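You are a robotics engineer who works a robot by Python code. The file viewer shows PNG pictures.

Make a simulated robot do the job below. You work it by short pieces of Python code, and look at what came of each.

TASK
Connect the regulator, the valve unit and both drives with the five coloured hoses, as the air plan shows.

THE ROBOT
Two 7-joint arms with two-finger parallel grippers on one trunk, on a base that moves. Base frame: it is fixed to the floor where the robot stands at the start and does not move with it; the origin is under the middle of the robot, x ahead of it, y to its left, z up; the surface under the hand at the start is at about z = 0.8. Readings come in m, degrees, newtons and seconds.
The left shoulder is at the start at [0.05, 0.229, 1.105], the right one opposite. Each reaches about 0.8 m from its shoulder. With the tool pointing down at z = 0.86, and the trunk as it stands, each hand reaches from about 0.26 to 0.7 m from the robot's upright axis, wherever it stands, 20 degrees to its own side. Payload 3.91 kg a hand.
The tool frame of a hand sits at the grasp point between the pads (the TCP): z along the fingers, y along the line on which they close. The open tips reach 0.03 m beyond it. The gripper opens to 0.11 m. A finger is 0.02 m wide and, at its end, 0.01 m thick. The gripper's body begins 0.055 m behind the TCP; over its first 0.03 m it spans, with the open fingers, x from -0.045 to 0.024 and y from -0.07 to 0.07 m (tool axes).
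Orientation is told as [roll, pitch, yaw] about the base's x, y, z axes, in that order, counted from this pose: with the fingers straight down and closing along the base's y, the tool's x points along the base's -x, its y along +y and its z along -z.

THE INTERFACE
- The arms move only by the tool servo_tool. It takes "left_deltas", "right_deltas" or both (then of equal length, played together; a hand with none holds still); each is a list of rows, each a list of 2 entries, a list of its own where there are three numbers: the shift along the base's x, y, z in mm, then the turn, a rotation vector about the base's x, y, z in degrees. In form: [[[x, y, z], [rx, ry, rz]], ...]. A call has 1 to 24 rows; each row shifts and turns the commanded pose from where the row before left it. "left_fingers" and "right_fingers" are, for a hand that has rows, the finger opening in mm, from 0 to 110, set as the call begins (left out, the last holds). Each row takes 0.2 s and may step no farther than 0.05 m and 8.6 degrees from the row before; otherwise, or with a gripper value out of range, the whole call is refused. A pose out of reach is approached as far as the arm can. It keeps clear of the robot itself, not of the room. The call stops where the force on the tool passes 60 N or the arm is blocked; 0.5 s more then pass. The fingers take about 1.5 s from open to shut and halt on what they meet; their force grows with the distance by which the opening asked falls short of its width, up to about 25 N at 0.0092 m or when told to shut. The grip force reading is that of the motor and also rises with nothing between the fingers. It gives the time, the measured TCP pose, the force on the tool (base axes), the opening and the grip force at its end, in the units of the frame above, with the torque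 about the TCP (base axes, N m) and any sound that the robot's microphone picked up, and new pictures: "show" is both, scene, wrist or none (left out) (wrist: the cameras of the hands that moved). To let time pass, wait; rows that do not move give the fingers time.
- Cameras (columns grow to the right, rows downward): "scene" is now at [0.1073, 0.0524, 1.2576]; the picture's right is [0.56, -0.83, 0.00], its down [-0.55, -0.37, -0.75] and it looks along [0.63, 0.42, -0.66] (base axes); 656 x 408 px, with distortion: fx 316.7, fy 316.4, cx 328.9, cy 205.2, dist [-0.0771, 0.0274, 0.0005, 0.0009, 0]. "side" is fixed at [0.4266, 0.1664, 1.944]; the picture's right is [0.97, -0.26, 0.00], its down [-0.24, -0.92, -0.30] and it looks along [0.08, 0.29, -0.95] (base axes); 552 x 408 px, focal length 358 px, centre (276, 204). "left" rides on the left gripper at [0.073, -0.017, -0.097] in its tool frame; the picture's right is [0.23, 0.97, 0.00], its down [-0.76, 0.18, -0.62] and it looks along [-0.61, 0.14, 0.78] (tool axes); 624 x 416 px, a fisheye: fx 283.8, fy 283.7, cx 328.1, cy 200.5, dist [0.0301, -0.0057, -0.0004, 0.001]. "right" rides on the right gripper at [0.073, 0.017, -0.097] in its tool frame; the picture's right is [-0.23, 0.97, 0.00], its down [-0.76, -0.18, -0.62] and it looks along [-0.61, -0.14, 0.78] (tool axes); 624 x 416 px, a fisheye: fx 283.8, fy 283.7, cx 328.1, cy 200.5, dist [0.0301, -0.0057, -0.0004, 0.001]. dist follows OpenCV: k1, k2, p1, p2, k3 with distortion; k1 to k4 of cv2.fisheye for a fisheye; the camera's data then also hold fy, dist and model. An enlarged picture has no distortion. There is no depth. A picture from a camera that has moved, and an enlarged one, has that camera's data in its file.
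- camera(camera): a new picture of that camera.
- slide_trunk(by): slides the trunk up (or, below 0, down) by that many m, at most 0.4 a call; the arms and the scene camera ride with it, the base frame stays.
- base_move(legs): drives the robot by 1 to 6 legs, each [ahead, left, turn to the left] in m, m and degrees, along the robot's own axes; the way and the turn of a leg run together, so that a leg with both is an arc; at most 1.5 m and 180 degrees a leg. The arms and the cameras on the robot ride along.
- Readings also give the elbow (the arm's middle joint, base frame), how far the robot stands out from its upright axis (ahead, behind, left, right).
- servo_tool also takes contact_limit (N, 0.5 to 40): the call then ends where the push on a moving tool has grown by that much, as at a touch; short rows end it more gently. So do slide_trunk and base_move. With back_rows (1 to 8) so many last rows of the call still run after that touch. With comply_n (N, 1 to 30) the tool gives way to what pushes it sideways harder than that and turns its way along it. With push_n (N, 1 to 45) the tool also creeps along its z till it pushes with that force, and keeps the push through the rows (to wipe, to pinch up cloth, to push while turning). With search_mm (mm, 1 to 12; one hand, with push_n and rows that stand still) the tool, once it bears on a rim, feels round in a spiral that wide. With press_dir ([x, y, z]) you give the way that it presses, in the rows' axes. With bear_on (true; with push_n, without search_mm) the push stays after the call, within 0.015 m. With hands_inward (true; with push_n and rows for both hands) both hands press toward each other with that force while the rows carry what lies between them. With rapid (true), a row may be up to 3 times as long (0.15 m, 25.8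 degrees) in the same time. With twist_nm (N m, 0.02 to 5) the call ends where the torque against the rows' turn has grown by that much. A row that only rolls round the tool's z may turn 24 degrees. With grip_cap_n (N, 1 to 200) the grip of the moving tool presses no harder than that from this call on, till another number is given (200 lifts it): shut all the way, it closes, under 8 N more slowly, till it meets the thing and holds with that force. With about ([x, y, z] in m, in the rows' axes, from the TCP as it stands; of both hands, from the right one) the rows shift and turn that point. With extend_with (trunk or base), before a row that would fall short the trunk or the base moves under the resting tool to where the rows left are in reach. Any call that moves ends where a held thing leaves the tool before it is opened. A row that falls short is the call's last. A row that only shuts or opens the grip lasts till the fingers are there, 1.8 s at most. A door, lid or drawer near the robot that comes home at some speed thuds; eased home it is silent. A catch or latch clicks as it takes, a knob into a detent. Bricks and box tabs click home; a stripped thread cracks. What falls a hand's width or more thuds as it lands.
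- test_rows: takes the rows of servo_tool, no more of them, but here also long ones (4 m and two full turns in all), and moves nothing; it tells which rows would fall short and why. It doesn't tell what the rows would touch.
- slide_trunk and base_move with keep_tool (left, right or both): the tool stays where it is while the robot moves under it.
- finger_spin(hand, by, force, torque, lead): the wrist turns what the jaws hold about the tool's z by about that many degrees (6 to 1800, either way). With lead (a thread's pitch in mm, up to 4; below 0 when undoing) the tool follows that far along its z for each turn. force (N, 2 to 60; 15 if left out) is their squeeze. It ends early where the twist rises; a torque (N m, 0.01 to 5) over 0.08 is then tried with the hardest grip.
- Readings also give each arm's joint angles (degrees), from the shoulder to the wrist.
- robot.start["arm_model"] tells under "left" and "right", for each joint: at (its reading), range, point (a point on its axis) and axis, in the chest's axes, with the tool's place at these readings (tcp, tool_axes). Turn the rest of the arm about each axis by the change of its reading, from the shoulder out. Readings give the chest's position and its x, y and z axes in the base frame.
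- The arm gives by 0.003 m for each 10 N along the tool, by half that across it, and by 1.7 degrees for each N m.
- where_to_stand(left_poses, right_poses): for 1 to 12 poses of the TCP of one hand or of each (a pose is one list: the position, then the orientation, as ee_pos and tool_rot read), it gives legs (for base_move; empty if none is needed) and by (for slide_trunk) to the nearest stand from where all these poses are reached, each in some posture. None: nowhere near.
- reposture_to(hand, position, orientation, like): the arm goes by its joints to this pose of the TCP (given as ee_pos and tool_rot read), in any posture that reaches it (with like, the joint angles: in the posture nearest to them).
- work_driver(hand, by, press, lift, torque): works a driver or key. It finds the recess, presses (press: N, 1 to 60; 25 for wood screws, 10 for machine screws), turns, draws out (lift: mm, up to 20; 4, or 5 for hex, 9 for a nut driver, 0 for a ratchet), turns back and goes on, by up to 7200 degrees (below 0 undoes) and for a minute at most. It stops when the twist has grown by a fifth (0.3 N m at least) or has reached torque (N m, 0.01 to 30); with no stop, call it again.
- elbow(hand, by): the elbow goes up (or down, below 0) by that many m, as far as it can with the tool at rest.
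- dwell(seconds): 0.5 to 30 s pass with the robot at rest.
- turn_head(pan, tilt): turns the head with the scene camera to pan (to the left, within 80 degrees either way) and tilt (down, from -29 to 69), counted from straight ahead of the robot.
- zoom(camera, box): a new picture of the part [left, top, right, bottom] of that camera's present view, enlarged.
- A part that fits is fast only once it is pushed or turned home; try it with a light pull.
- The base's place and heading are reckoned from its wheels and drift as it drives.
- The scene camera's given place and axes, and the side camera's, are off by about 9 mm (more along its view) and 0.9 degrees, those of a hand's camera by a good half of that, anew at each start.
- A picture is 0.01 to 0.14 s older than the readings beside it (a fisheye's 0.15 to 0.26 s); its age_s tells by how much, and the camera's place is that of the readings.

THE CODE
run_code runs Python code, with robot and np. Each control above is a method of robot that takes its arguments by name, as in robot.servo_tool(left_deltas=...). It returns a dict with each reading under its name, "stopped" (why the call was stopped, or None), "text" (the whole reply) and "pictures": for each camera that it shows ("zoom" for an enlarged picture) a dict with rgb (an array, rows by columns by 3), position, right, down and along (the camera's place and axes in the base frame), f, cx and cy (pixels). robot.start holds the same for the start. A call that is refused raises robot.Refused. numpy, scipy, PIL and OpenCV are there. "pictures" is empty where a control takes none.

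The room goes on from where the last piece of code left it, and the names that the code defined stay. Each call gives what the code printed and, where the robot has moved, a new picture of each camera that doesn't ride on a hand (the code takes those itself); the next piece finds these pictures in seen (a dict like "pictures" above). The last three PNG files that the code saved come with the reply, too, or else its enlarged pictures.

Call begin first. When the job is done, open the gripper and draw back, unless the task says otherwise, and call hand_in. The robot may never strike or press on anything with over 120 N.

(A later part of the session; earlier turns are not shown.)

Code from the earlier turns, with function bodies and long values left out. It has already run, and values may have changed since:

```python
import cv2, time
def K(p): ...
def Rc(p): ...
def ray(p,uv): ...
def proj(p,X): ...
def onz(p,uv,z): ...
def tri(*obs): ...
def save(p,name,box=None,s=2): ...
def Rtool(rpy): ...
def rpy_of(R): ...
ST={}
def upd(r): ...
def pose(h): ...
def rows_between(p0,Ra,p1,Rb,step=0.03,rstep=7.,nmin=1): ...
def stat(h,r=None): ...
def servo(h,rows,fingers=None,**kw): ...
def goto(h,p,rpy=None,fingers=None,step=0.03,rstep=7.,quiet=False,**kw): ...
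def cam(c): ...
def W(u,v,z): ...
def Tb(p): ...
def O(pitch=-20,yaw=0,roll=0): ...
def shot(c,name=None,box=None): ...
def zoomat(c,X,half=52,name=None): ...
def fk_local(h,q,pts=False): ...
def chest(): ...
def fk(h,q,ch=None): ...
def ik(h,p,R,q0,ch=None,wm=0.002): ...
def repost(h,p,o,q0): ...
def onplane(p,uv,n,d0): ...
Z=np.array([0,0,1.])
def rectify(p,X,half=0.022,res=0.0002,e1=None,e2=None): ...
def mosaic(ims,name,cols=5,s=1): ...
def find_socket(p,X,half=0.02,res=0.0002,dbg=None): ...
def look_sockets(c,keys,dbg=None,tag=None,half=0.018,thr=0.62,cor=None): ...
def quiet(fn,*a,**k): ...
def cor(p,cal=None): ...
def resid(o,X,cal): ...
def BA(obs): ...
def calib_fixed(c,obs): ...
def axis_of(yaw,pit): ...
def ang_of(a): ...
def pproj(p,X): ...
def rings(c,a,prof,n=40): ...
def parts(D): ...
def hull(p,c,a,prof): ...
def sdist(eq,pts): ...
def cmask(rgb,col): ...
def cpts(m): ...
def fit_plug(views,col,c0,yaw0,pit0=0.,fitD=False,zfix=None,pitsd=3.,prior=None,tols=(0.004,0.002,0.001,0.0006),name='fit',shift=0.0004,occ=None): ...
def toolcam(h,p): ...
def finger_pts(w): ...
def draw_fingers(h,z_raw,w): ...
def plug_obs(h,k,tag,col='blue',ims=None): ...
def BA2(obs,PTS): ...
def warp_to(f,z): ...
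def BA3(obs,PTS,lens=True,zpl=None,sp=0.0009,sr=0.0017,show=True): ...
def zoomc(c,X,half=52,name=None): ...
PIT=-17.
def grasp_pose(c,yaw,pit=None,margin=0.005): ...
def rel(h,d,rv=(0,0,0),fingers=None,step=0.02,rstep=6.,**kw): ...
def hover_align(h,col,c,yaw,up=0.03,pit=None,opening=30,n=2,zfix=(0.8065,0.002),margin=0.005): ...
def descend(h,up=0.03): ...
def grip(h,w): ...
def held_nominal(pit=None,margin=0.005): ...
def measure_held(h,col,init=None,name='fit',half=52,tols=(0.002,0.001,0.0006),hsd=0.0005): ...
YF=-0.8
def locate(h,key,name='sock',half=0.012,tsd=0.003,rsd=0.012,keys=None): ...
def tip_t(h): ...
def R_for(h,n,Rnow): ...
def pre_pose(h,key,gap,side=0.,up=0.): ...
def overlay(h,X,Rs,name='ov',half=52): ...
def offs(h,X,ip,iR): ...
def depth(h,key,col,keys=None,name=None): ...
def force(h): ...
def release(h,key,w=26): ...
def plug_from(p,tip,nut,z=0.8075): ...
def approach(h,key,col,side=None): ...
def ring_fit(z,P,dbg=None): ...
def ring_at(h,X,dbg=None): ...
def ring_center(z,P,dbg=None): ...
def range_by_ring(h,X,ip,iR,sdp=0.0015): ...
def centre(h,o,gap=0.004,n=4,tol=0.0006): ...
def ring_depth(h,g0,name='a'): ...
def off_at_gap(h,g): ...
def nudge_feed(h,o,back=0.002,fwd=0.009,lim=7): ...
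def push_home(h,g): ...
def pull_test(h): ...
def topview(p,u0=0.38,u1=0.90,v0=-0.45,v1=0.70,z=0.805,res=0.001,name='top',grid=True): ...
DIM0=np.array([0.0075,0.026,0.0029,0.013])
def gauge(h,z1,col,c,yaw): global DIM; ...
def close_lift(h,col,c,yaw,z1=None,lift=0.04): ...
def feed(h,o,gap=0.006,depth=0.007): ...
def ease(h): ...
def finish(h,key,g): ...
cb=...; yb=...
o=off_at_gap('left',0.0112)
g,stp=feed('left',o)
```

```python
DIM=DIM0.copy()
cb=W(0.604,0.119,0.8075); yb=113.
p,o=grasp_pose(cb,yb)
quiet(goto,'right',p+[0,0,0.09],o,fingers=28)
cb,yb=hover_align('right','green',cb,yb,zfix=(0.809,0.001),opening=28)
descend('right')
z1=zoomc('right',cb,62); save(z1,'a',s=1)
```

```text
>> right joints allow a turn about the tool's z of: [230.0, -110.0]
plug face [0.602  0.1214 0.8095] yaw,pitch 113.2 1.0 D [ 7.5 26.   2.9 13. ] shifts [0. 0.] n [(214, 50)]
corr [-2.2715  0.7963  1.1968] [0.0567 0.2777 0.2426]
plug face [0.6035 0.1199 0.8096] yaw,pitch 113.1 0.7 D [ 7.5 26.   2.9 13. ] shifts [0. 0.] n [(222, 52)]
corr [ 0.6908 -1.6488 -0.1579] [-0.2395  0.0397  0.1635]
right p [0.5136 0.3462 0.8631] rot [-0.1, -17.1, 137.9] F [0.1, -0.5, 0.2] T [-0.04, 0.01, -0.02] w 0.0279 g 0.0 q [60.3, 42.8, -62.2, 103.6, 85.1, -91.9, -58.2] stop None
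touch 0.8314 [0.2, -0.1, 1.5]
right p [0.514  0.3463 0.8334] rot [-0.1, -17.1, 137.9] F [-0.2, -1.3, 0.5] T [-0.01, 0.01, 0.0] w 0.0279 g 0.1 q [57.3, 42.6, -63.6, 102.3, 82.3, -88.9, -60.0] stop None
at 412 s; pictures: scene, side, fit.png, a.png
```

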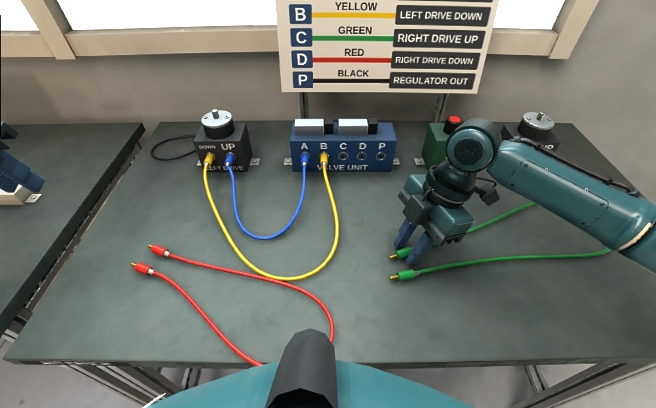

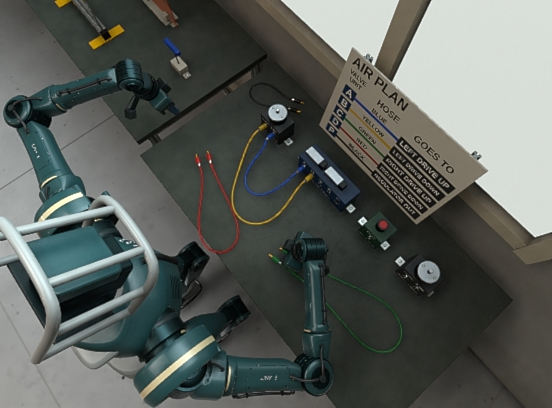

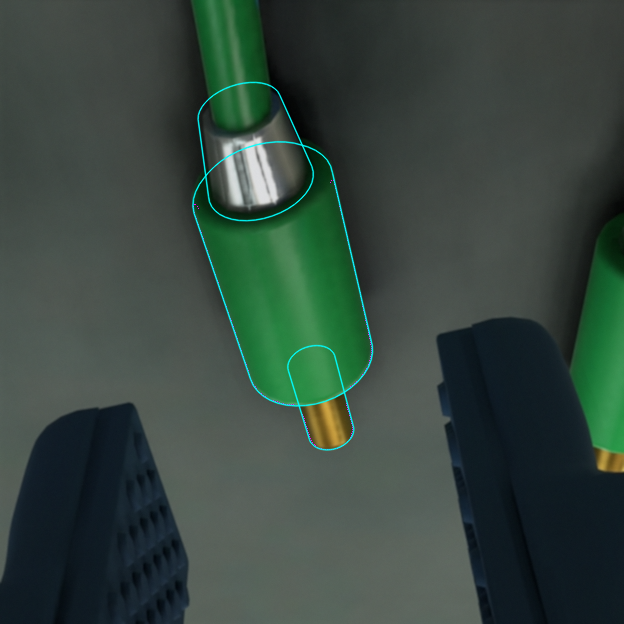

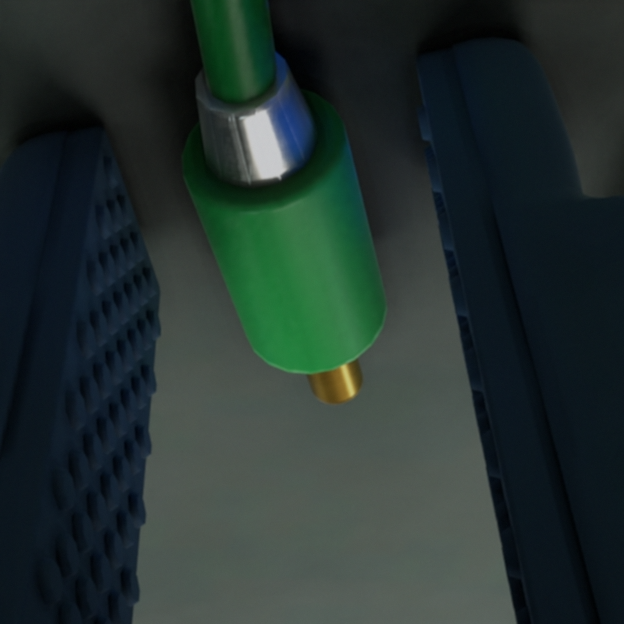

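```python
close_lift('right','green',cb,yb,z1,lift=0.03)
goto('right',W(0.72,0.03,0.865),O(PIT,88),step=0.008,rstep=4)
upd(robot.turn_head(pan=-20,tilt=45))
topview(cor(shot('scene')),0.36,0.9,-0.5,0.5,res=0.0008);
```

```text
plug face [0.6026 0.1194 0.8101] yaw,pitch 113.1 1.0 D [ 7.5 26.   2.9 13. ] shifts [0. 0.] n [(165, 39)]
scale 1.001 in tool [-16.8336   0.058   27.829 ] [-0.9611  0.0011  0.276 ]
w 0.0137
>> right joints allow a turn about the tool's z of: [230.0, -110.0]
right p [0.5137 0.3457 0.8622] rot [-0.2, -17.1, 137.9] F [-0.4, 0.7, 0.3] T [0.02, 0.01, 0.01] w 0.0137 g 25.0 q [59.9, 42.8, -61.9, 103.7, 84.9, -92.1, -58.2] stop None
held face [-15.9131   0.3178  27.8911] axis [-0.9601  0.003   0.2793] tip [-28.4041   0.3566  31.525 ] yaw,pitch 113.1 0.8
>> right joints allow a turn about the tool's z of: [230.0, -110.0]
right p [0.6405 0.3315 0.8657] rot [0.4, -17.1, 113.5] F [-0.2, -0.1, 0.2] T [-0.01, 0.06, -0.04] w 0.0137 g 24.6 q [64.1, 39.6, -58.6, 79.1, 82.3, -90.1, -55.6] stop None
at 419 s; pictures: scene, side, pre.png, held.png, top.png
```

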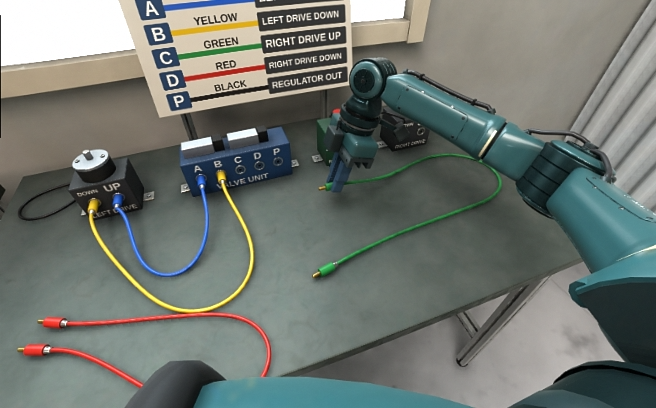

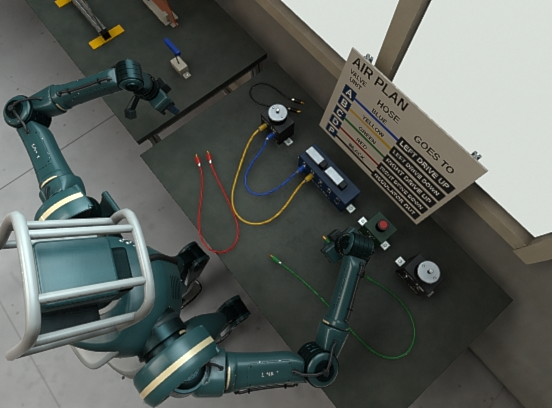

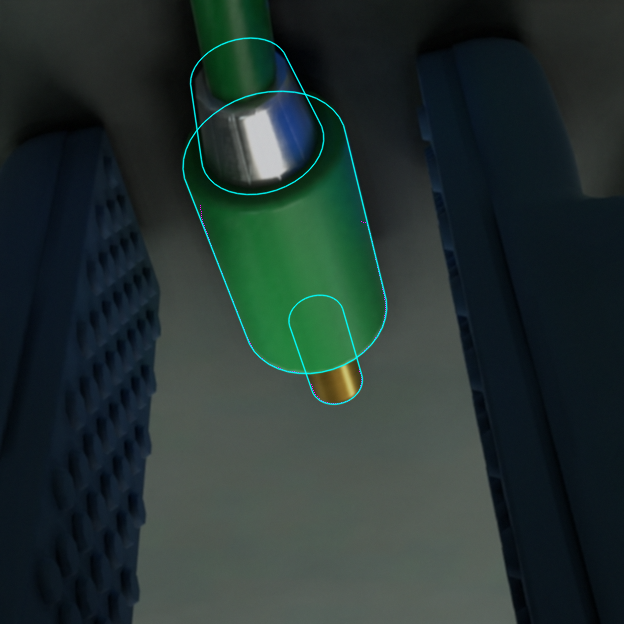

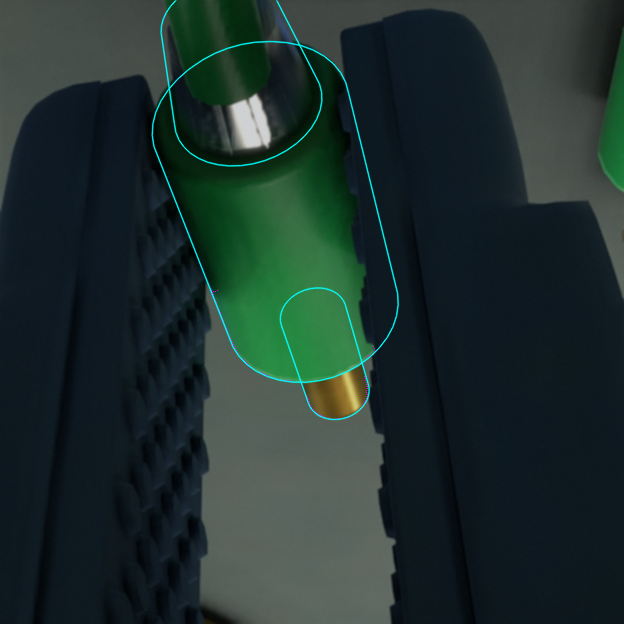

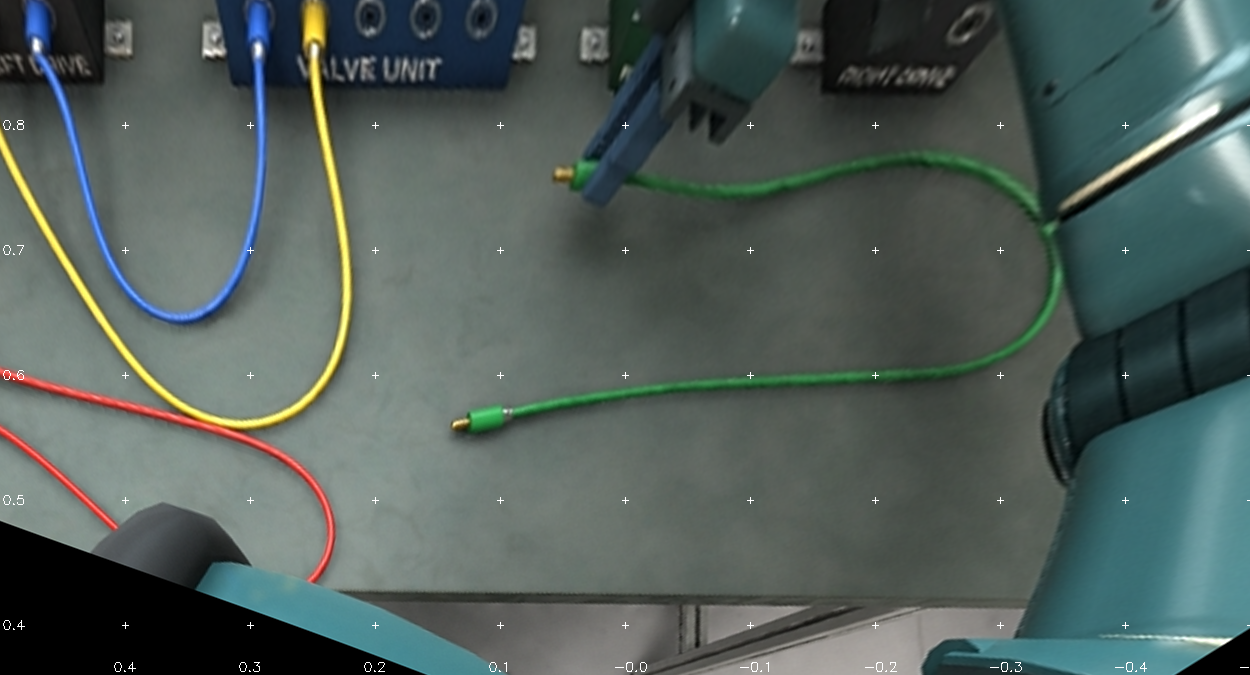

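```python
quiet(goto,'right',W(0.70,-0.045,0.855),O(PIT,70),step=0.008,rstep=4)
quiet(rel,'right',-0.024*Z,step=0.003,contact_limit=3); stat('right')
quiet(grip,'right',28); quiet(rel,'right',0.07*Z)
DIM=DIM0.copy(); cb=W(0.562,0.122,0.8075); yb=101.
p,o=grasp_pose(cb,yb)
quiet(goto,'right',p+[0,0,0.07],o,fingers=28)
cb,yb=hover_align('right','green',cb,yb,zfix=(0.8095,0.001),opening=28)
descend('right')
topview(cor(shot('scene')),0.36,0.9,-0.5,0.5,res=0.0008);
```

```text
right p [0.6541 0.2562 0.8332] rot [0.0, -16.8, 94.8] F [-0.7, 0.3, 0.7] T [0.01, 0.0, -0.02] w 0.0137 g 24.8 q [56.3, 51.6, -56.6, 85.7, 80.9, -81.7, -43.5] stop stopped in row 8 (right hand): the force on the tool changed by as much as was asked; the commanded pose now lies on the row's line, as far along as the tool got
>> right joints allow a turn about the tool's z of: [220.0, -130.0]
plug face [0.562  0.1237 0.8075] yaw,pitch 102.4 1.1 D [ 7.5 26.   2.9 13. ] shifts [-0. -0.] n [(194, 51)]
corr [-1.613   0.1207  1.8302] [-0.0321  0.1867  0.9652]
plug face [0.5616 0.1243 0.8089] yaw,pitch 102.4 1.2 D [ 7.5 26.   2.9 13. ] shifts [-0. -0.] n [(215, 52)]
corr [-1.4087  0.3676  0.4088] [ 0.0935 -0.2142  0.4705]
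right p [0.4702 0.3294 0.8648] rot [-0.3, -16.9, 127.6] F [0.5, 0.4, 0.1] T [0.03, 0.02, 0.05] w 0.0277 g 0.0 q [55.7, 48.0, -60.4, 117.2, 82.1, -89.3, -40.6] stop None
no touch 0.8328 [0.4, -0.3, 3.1]
right p [0.4686 0.33   0.8328] rot [-0.2, -16.9, 127.6] F [-0.5, -0.1, 0.3] T [0.02, 0.04, -0.02] w 0.0277 g 0.1 q [52.3, 47.8, -62.4, 115.5, 78.4, -85.8, -42.7] stop None
at 434 s; pictures: scene, side, fit.png, top.png
```

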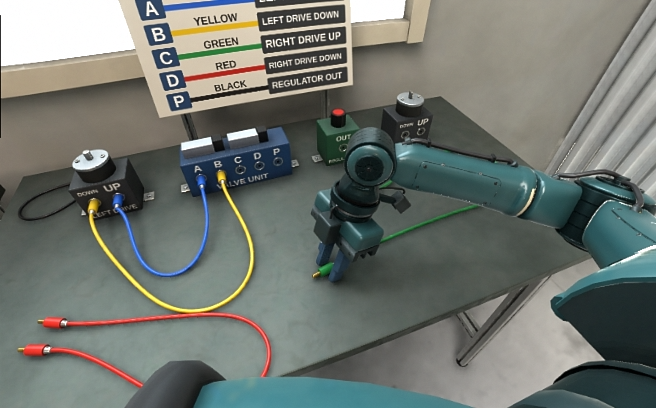

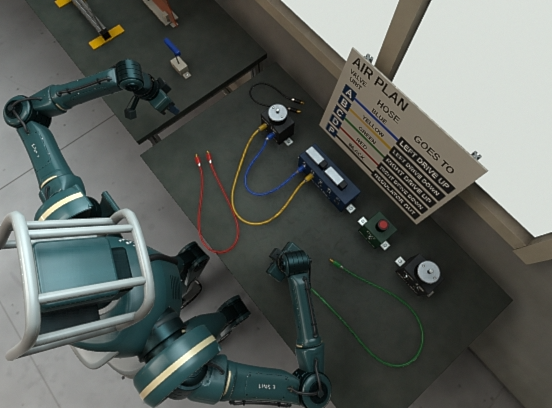

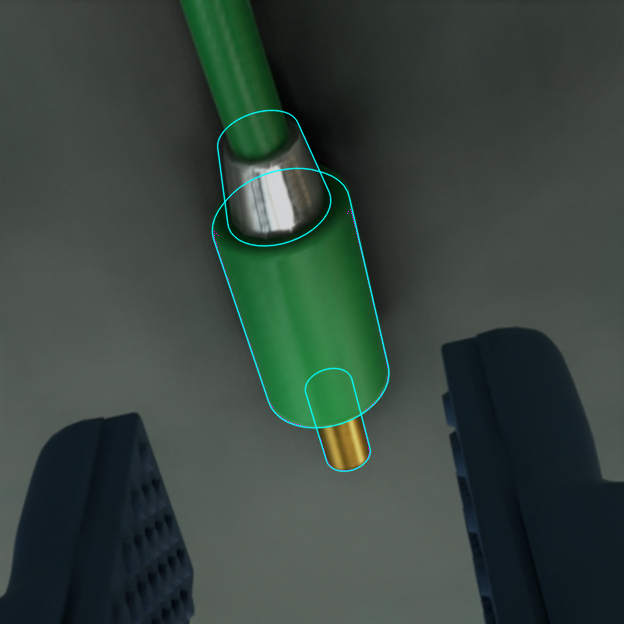

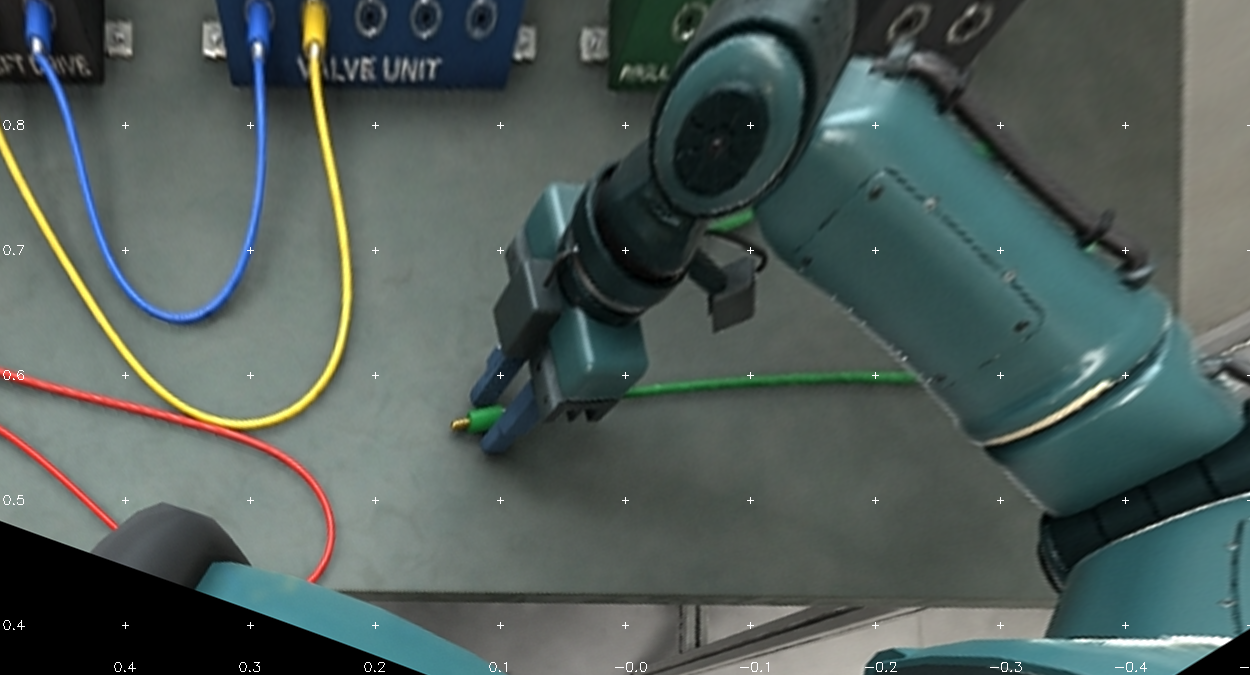

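```python
close_lift('right','green',cb,yb,lift=0.04)
quiet(goto,'right',W(0.58,0.19,0.88),O(PIT,70),step=0.01,rstep=4)
quiet(goto,'right',W(0.66,0.20,0.88),O(PIT,25),step=0.01,rstep=4)
goto('right',W(0.745,0.198,0.875),O(PIT,YF),step=0.01,rstep=4)
measure_held('right','green',name=None)
o=approach('right','C','green',side=0.004)
```

```text
plug face [0.5624 0.1246 0.8094] yaw,pitch 102.2 1.2 D [ 7.5 26.   2.9 13. ] shifts [-0.  0.] n [(174, 42)]
scale 1.002 in tool [-15.8404  -0.9006  27.4343] [-0.9626 -0.0057  0.271 ]
w 0.0138
>> right joints allow a turn about the tool's z of: [220.0, -130.0]
right p [0.4699 0.3305 0.8723] rot [-0.3, -16.8, 127.6] F [0.0, -0.5, 0.4] T [0.01, 0.0, -0.01] w 0.0138 g 25.7 q [56.2, 47.9, -59.7, 117.5, 82.8, -90.2, -40.2] stop None
held face [-15.5481   0.2373  27.3837] axis [-0.9628  0.0094  0.27  ] tip [-28.0936   0.3602  30.9021] yaw,pitch 103.1 1.1
>> right joints allow a turn about the tool's z of: [150.0, -240.0]
right p [0.591  0.4942 0.8743] rot [-0.1, -17.2, 23.8] F [0.1, -0.7, -0.6] T [-0.03, -0.02, -0.01] w 0.0138 g 24.5 q [64.7, 12.2, -61.1, 79.3, 45.8, -96.3, 54.3] stop None
held face [-15.9015   0.3158  27.7975] axis [-0.9631 -0.0065  0.2691] tip [-28.451    0.2313  31.3043] yaw,pitch -1.5 1.4
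>> right joints allow a turn about the tool's z of: [150.0, -230.0]
right p [0.6195 0.5162 0.8686] rot [0.2, -15.6, 24.4] F [0.7, -0.4, -0.6] T [-0.01, 0.01, -0.01] w 0.0138 g 25.4 q [67.5, 7.0, -60.7, 65.5, 46.5, -91.9, 47.7] stop None
held face [-15.657    0.3433  27.515 ] axis [-0.9645 -0.0026  0.264 ] tip [-28.225    0.3089  30.9552] yaw,pitch -0.7 0.3
locate C shift [0.7 0.6 1.9] sd [0.9 0.2 0.6] rot [-0.14  0.    0.04] {'C': [-0.0, 0.0], 'P': [0.0, -0.0]}
tip->socket [12.4213 -3.7704  2.4607]
at 446 s; pictures: scene, side, held.png, sock.png, ov.png
```

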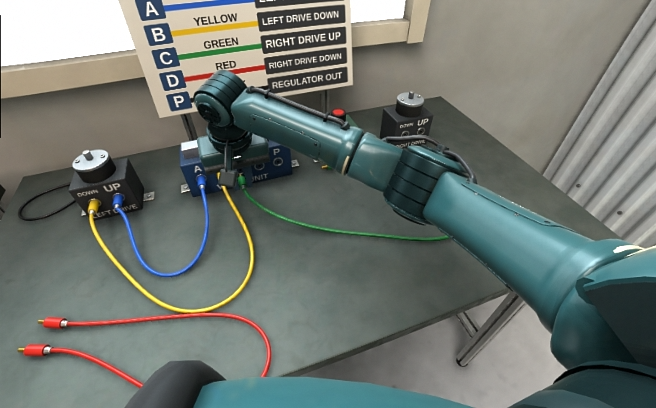

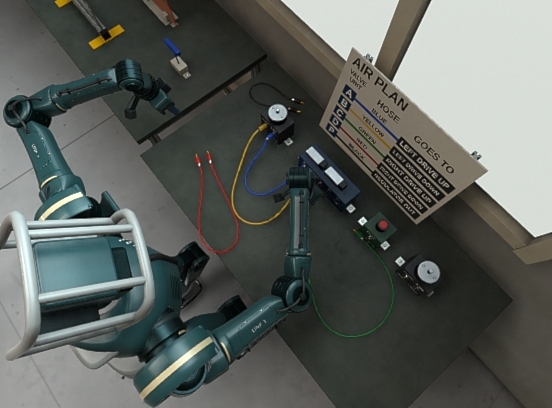

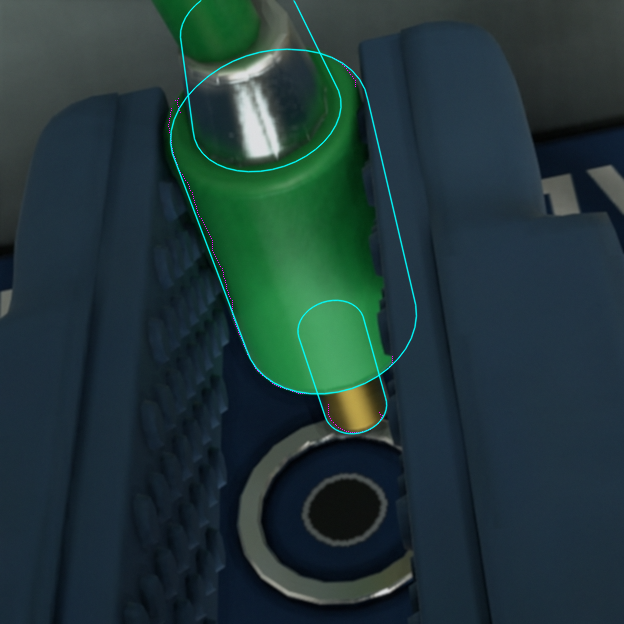

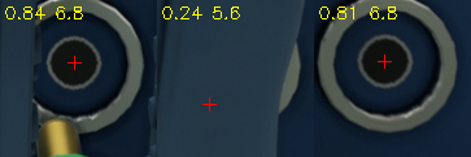

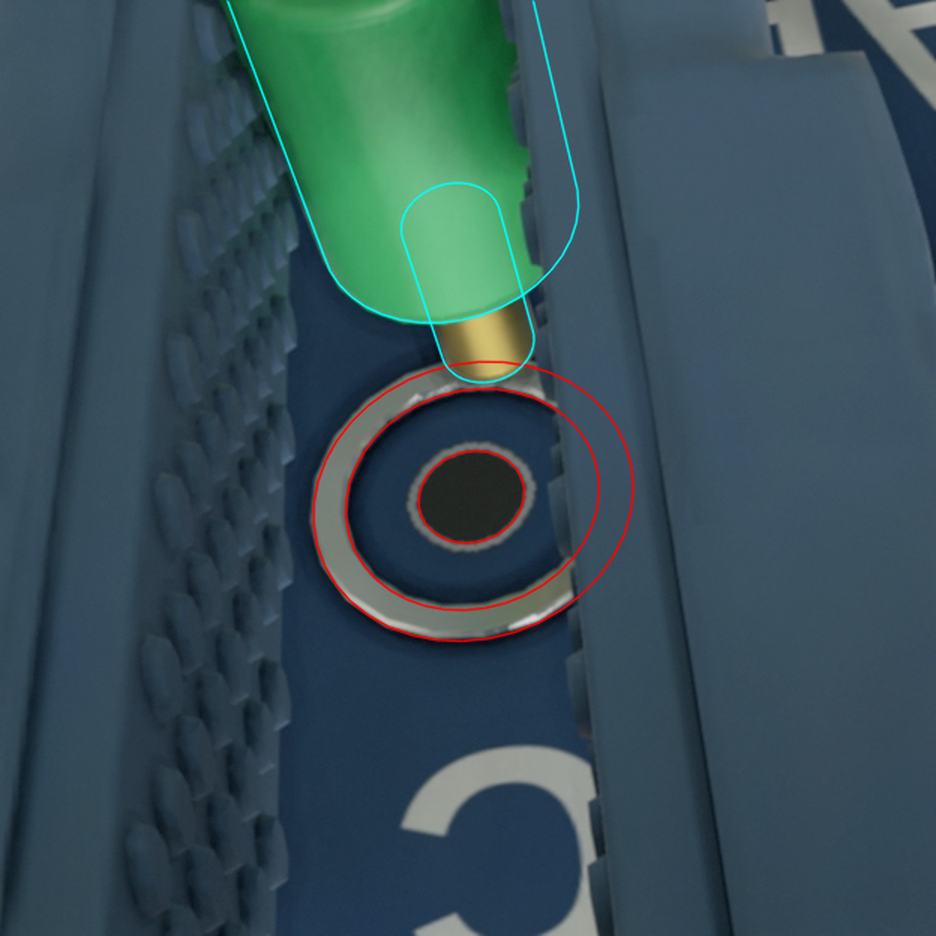

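```python
g,stp=feed('right',o)
```

```text
>> right joints allow a turn about the tool's z of: [150.0, -220.0]
moved 0.010345825542387098
right p [0.6359 0.5199 0.8705] rot [0.2, -15.2, 24.8] F [-1.7, -2.9, -2.1] T [-0.08, 0.12, -0.03] w 0.0138 g 25.6 q [69.5, 5.0, -60.1, 58.6, 47.1, -90.1, 43.6] stop None
gap by ring -3.7 lat -0.0 n 43 F [-2.8 -1.9 -2.1]
at 450 s; pictures: scene, side, a.png
```

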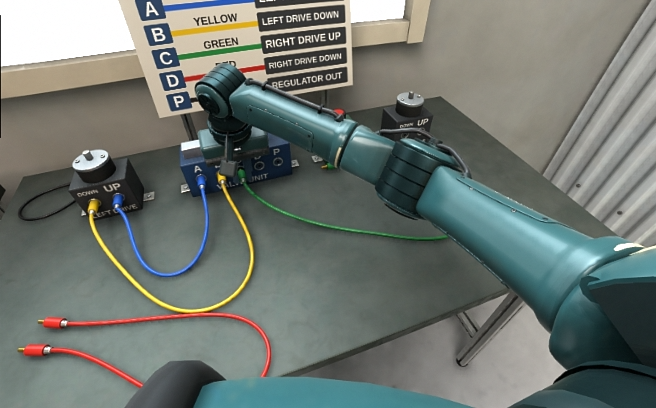

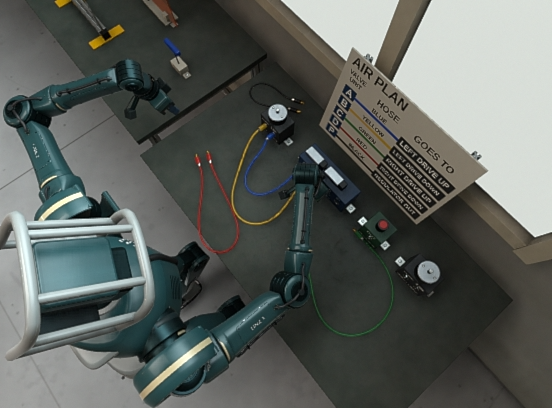

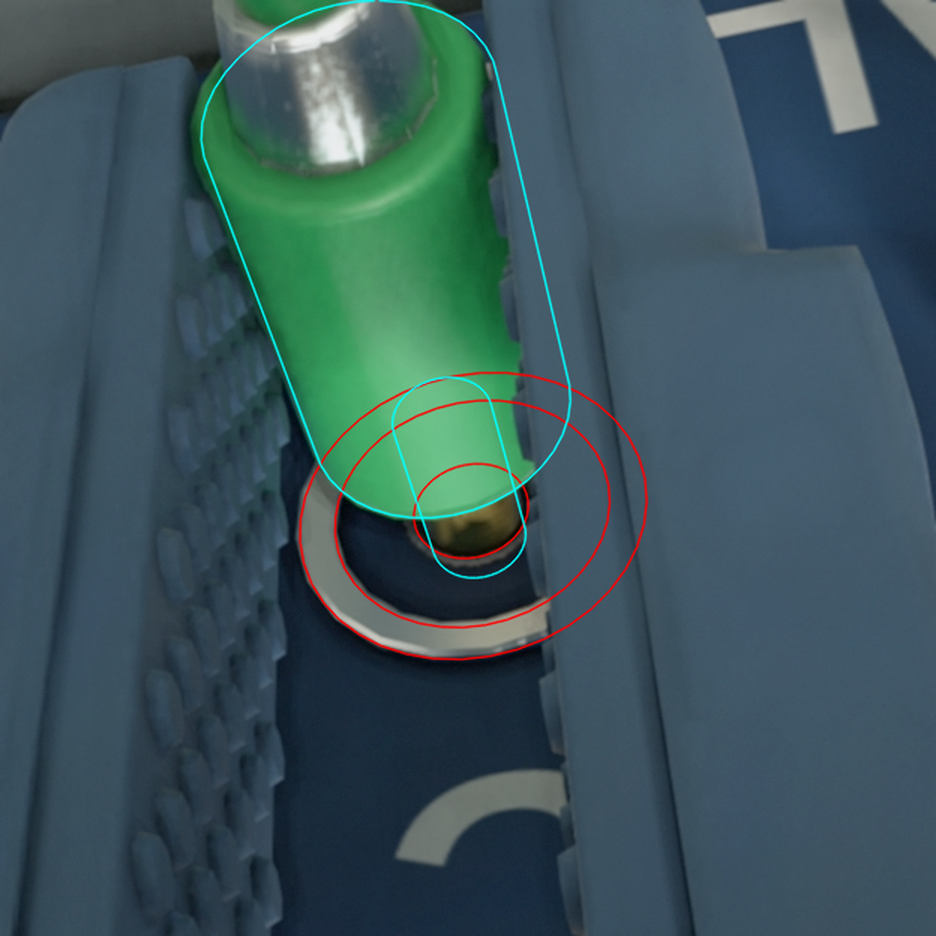

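```python
if finish('right','C',g):
    quiet(goto,'right',W(0.52,-0.28,1.08),O(-17,0))
    topview(cor(shot('scene')),0.36,0.9,-0.5,0.5,res=0.0008);
```

```text
ease [-3.9 -2.  -2. ] [-4.6 -0.3 -1. ]
>> right joints allow a turn about the tool's z of: [150.0, -220.0] | heard: snap
F [-17.6212  -3.4789   0.3   ] p [0.8073 0.2022 0.8705]
gap by ring -14.1 lat -0.3 n 32 F [-17.6  -3.5   0.3]
pull [-17.6  -9.8   0.9   2.7   5.4]
gap by ring -14.2 lat -0.3 n 31 F [ 5.4  2.  -1.5]
rest [1.0565 2.2658 0.1   ]
>> right joints allow a turn about the tool's z of: [150.0, -220.0]
right p [0.5894 0.4999 0.9246] rot [0.1, -15.6, 24.9] F [0.2, 0.1, 0.1] T [-0.01, 0.02, 0.03] w 0.0258 g 0.1 q [69.6, 10.6, -58.4, 78.2, 49.8, -101.7, 52.8] stop None
at 468 s; pictures: scene, side, home.png, pull.png, top.png
```

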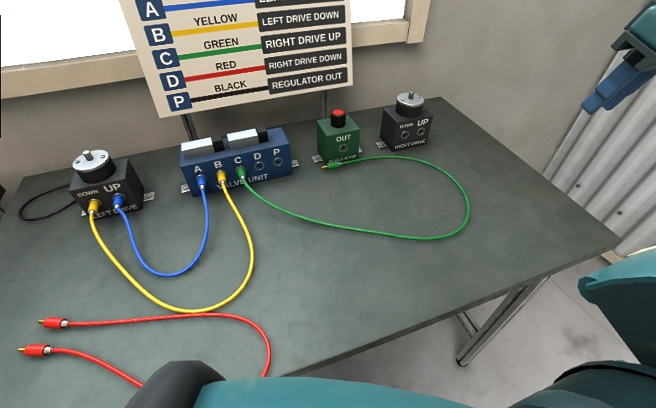

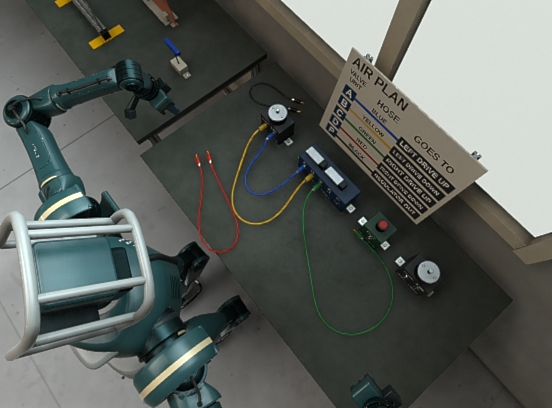

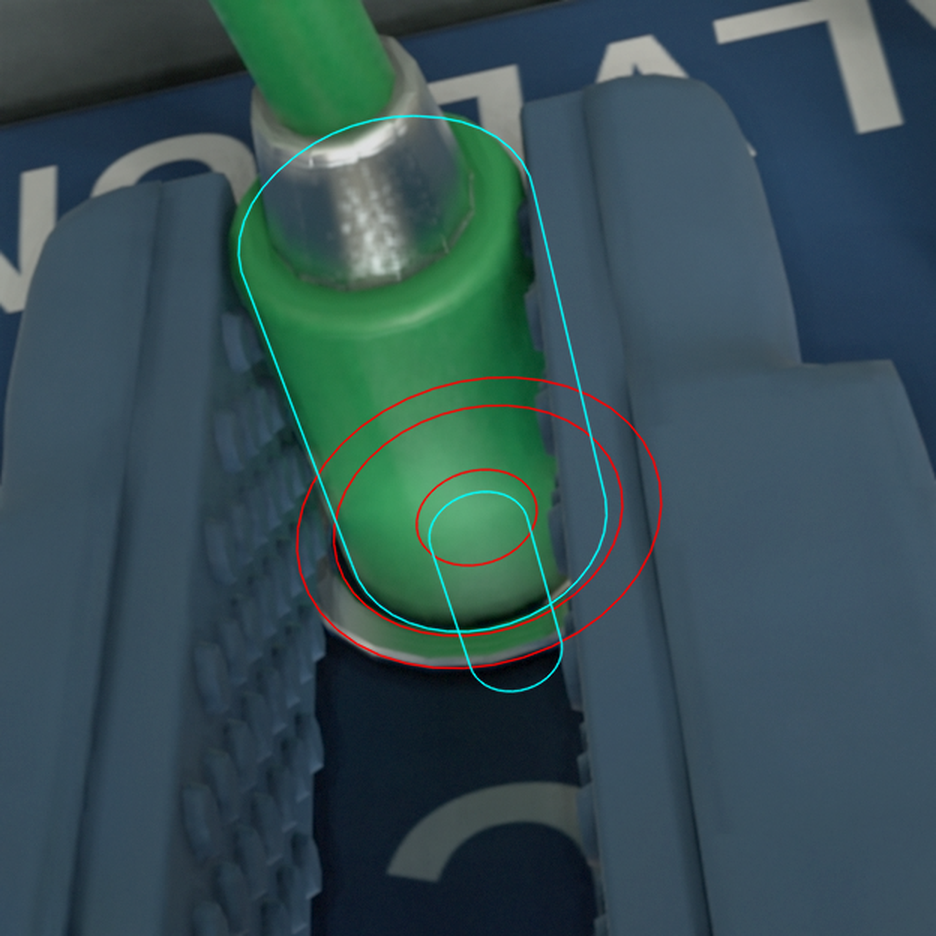

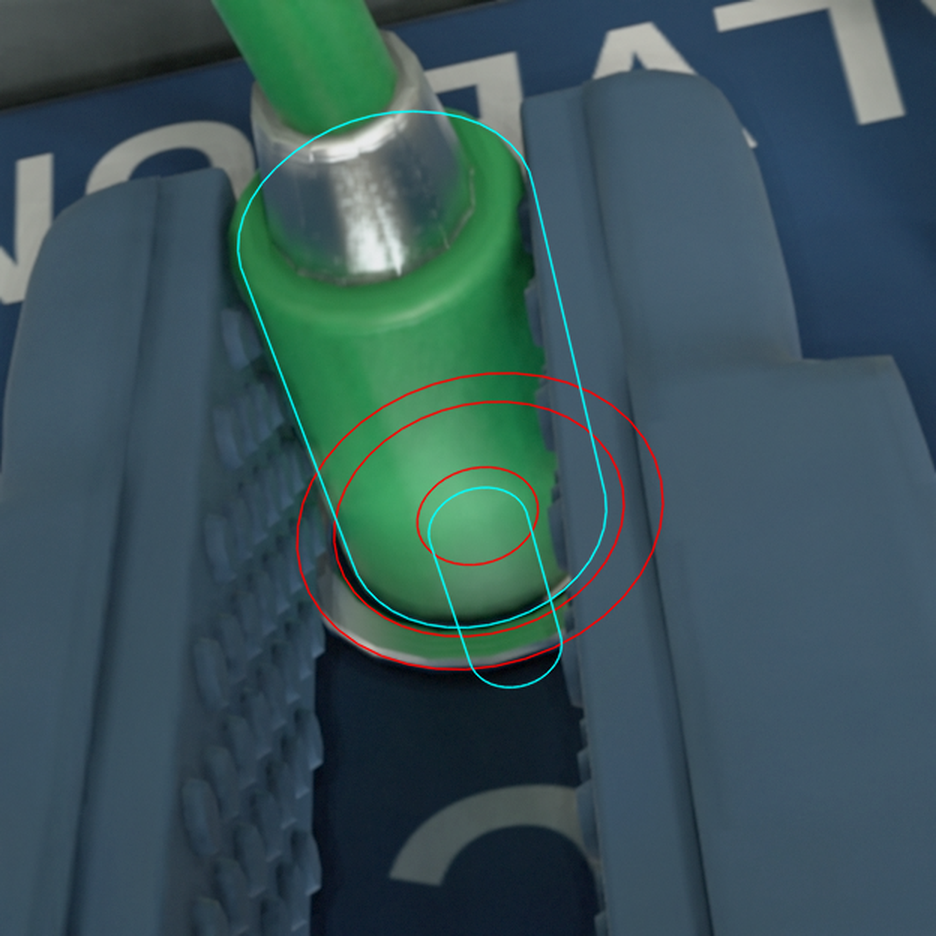

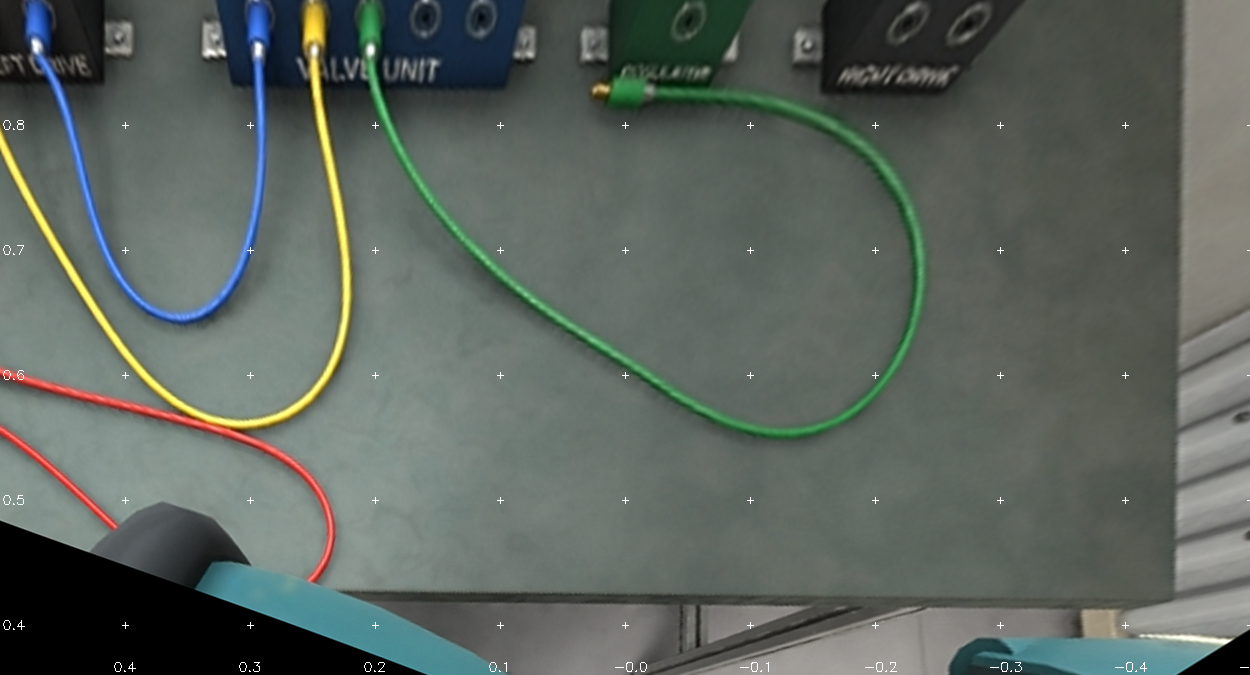

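```python
def hose_at(h,col,u,v,zz=0.803,rad=0.02):
    z=zoomc(h,W(u,v,zz),80); res=0.00025; im=topview(z,u-0.05,u+0.05,v-0.05,v+0.05,z=zz,res=res,name=None,grid=False)
    m=cmask(im,col); ys,xs=np.nonzero(m); P=np.c_[u+0.05-ys*res,v+0.05-xs*res]
    c=np.array([u,v]); c=P[np.argmin(np.linalg.norm(P-c,axis=1))]
    Q=P[np.linalg.norm(P-c,axis=1)<0.012]; c=Q.mean(0); w,vec=np.linalg.eigh(np.cov((Q-c).T)); d=vec[:,1]; ang=np.degrees(np.arctan2(d[1],d[0])); ang=(ang+90)%180-90
    cv2.drawMarker(im,(int((v+0.05-c[1])/res),int((u+0.05-c[0])/res)),(255,0,0),cv2.MARKER_CROSS,30,1); mosaic([im,z['rgb']],'hose')
    print('hose',c,ang,'hand',Tb(z['ip'])); return c,ang,z
goto('right',W(0.69,-0.237,0.87),O(0,0),fingers=30)
c,ang,z=hose_at('right','green',0.69,-0.237)
d=W(c[0],c[1],0.862)-z['ip']; print(d)
if np.linalg.norm(d)<0.025:
    quiet(rel,'right',d); descend('right')
    quiet(servo,'right',[[[0,0,0],[0,0,0]]],0,grip_cap_n=9); stat('right')
    quiet(rel,'right',0.012*Z,step=0.006)
    goto('right',W(0.57,-0.26,0.843),O(0,0),step=0.008)
    topview(cor(shot('scene')),0.36,0.9,-0.5,0.5,res=0.0008);
```

```text
>> right joints allow a turn about the tool's z of: [170.0, -170.0]
right p [0.7249 0.078  0.8701] rot [0.0, 0.3, 24.8] F [0.4, 0.7, -0.5] T [-0.02, -0.01, -0.01] w 0.0297 g 0.1 q [62.7, 58.1, -54.4, 67.6, 72.3, -95.7, 3.9] stop None
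hose [ 0.6899 -0.2326] 3.5672947499778047 hand [ 0.6901 -0.2344  0.8687]
[-0.0009  0.0016 -0.0067]
touch 0.8304 [-0.6, -1.5, 0.4]
right p [0.7246 0.0795 0.8297] rot [-0.1, 0.1, 24.9] F [0.5, -0.8, -0.2] T [-0.02, 0.01, -0.02] w 0.0297 g 0.0 q [58.7, 56.8, -54.7, 66.1, 71.4, -90.8, 3.5] stop None
right p [0.7246 0.0794 0.83  ] rot [-0.1, 0.1, 24.9] F [0.0, 0.2, 0.7] T [-0.01, 0.0, 0.01] w 0.0051 g 10.7 q [58.7, 56.8, -54.7, 66.1, 71.4, -90.8, 3.5] stop None
>> right joints allow a turn about the tool's z of: [160.0, -180.0]
right p [0.6269 0.0042 0.8429] rot [-0.1, 0.1, 24.9] F [0.3, 0.0, 0.1] T [0.01, 0.02, -0.05] w 0.0052 g 10.1 q [43.0, 82.6, -51.7, 93.5, 83.9, -82.1, 9.0] stop None
at 483 s; pictures: scene, side, hose.png, top.png
```

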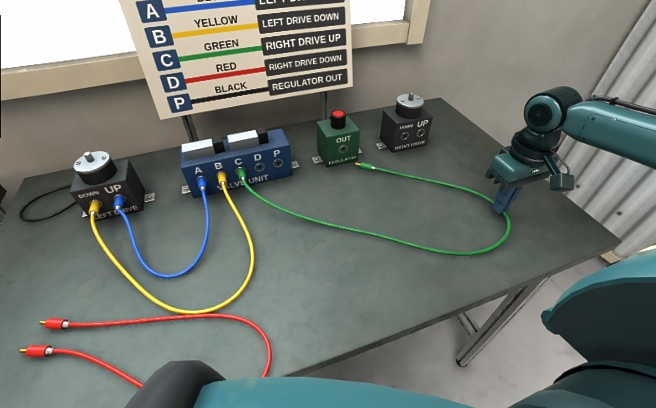

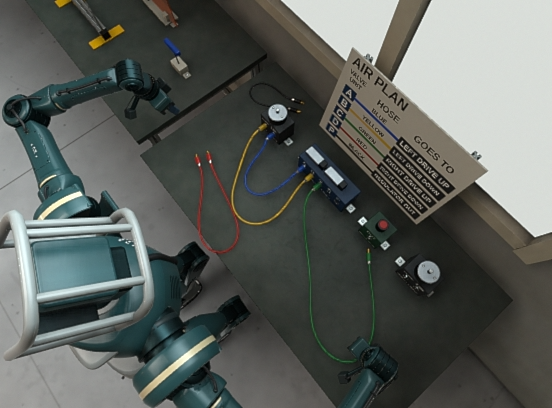

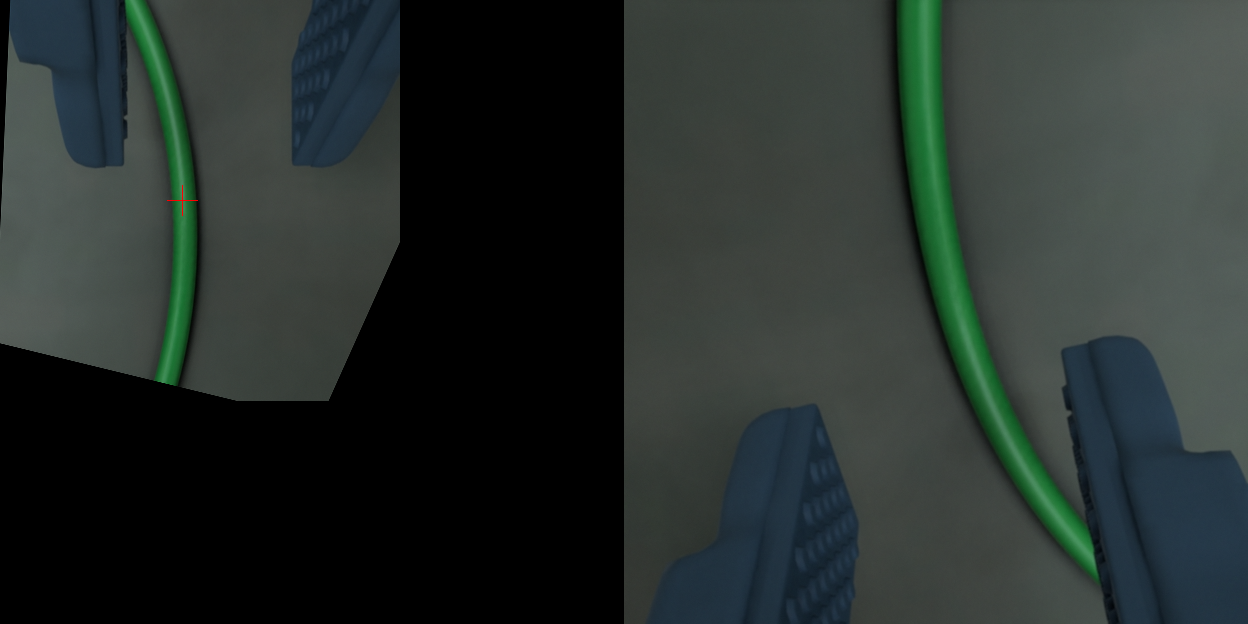

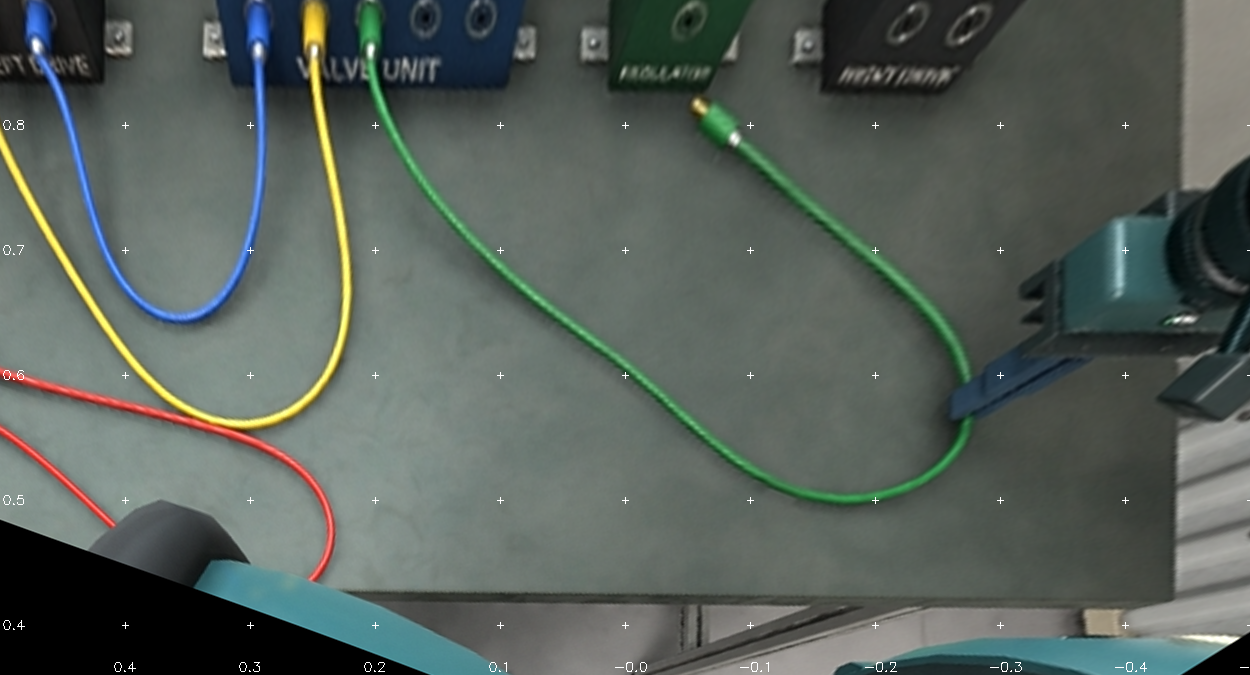

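```python
goto('right',W(0.505,-0.315,0.838),O(0,0),step=0.008)
quiet(rel,'right',-0.006*Z,step=0.002,contact_limit=3)
quiet(servo,'right',[[[0,0,0],[0,0,0]]],30,grip_cap_n=200)
quiet(rel,'right',0.10*Z)
topview(cor(shot('scene')),0.36,0.9,-0.5,0.5,res=0.0008);
```

```text
>> right joints allow a turn about the tool's z of: [170.0, -170.0]
right p [ 0.5911 -0.0714  0.8399] rot [0.0, 0.0, 25.2] F [0.7, 1.5, -0.1] T [0.07, 0.01, -0.06] w 0.0055 g 11.3 q [36.7, 96.8, -56.8, 95.4, 93.8, -69.7, -1.1] stop None
at 491 s; pictures: scene, side, top.png
```

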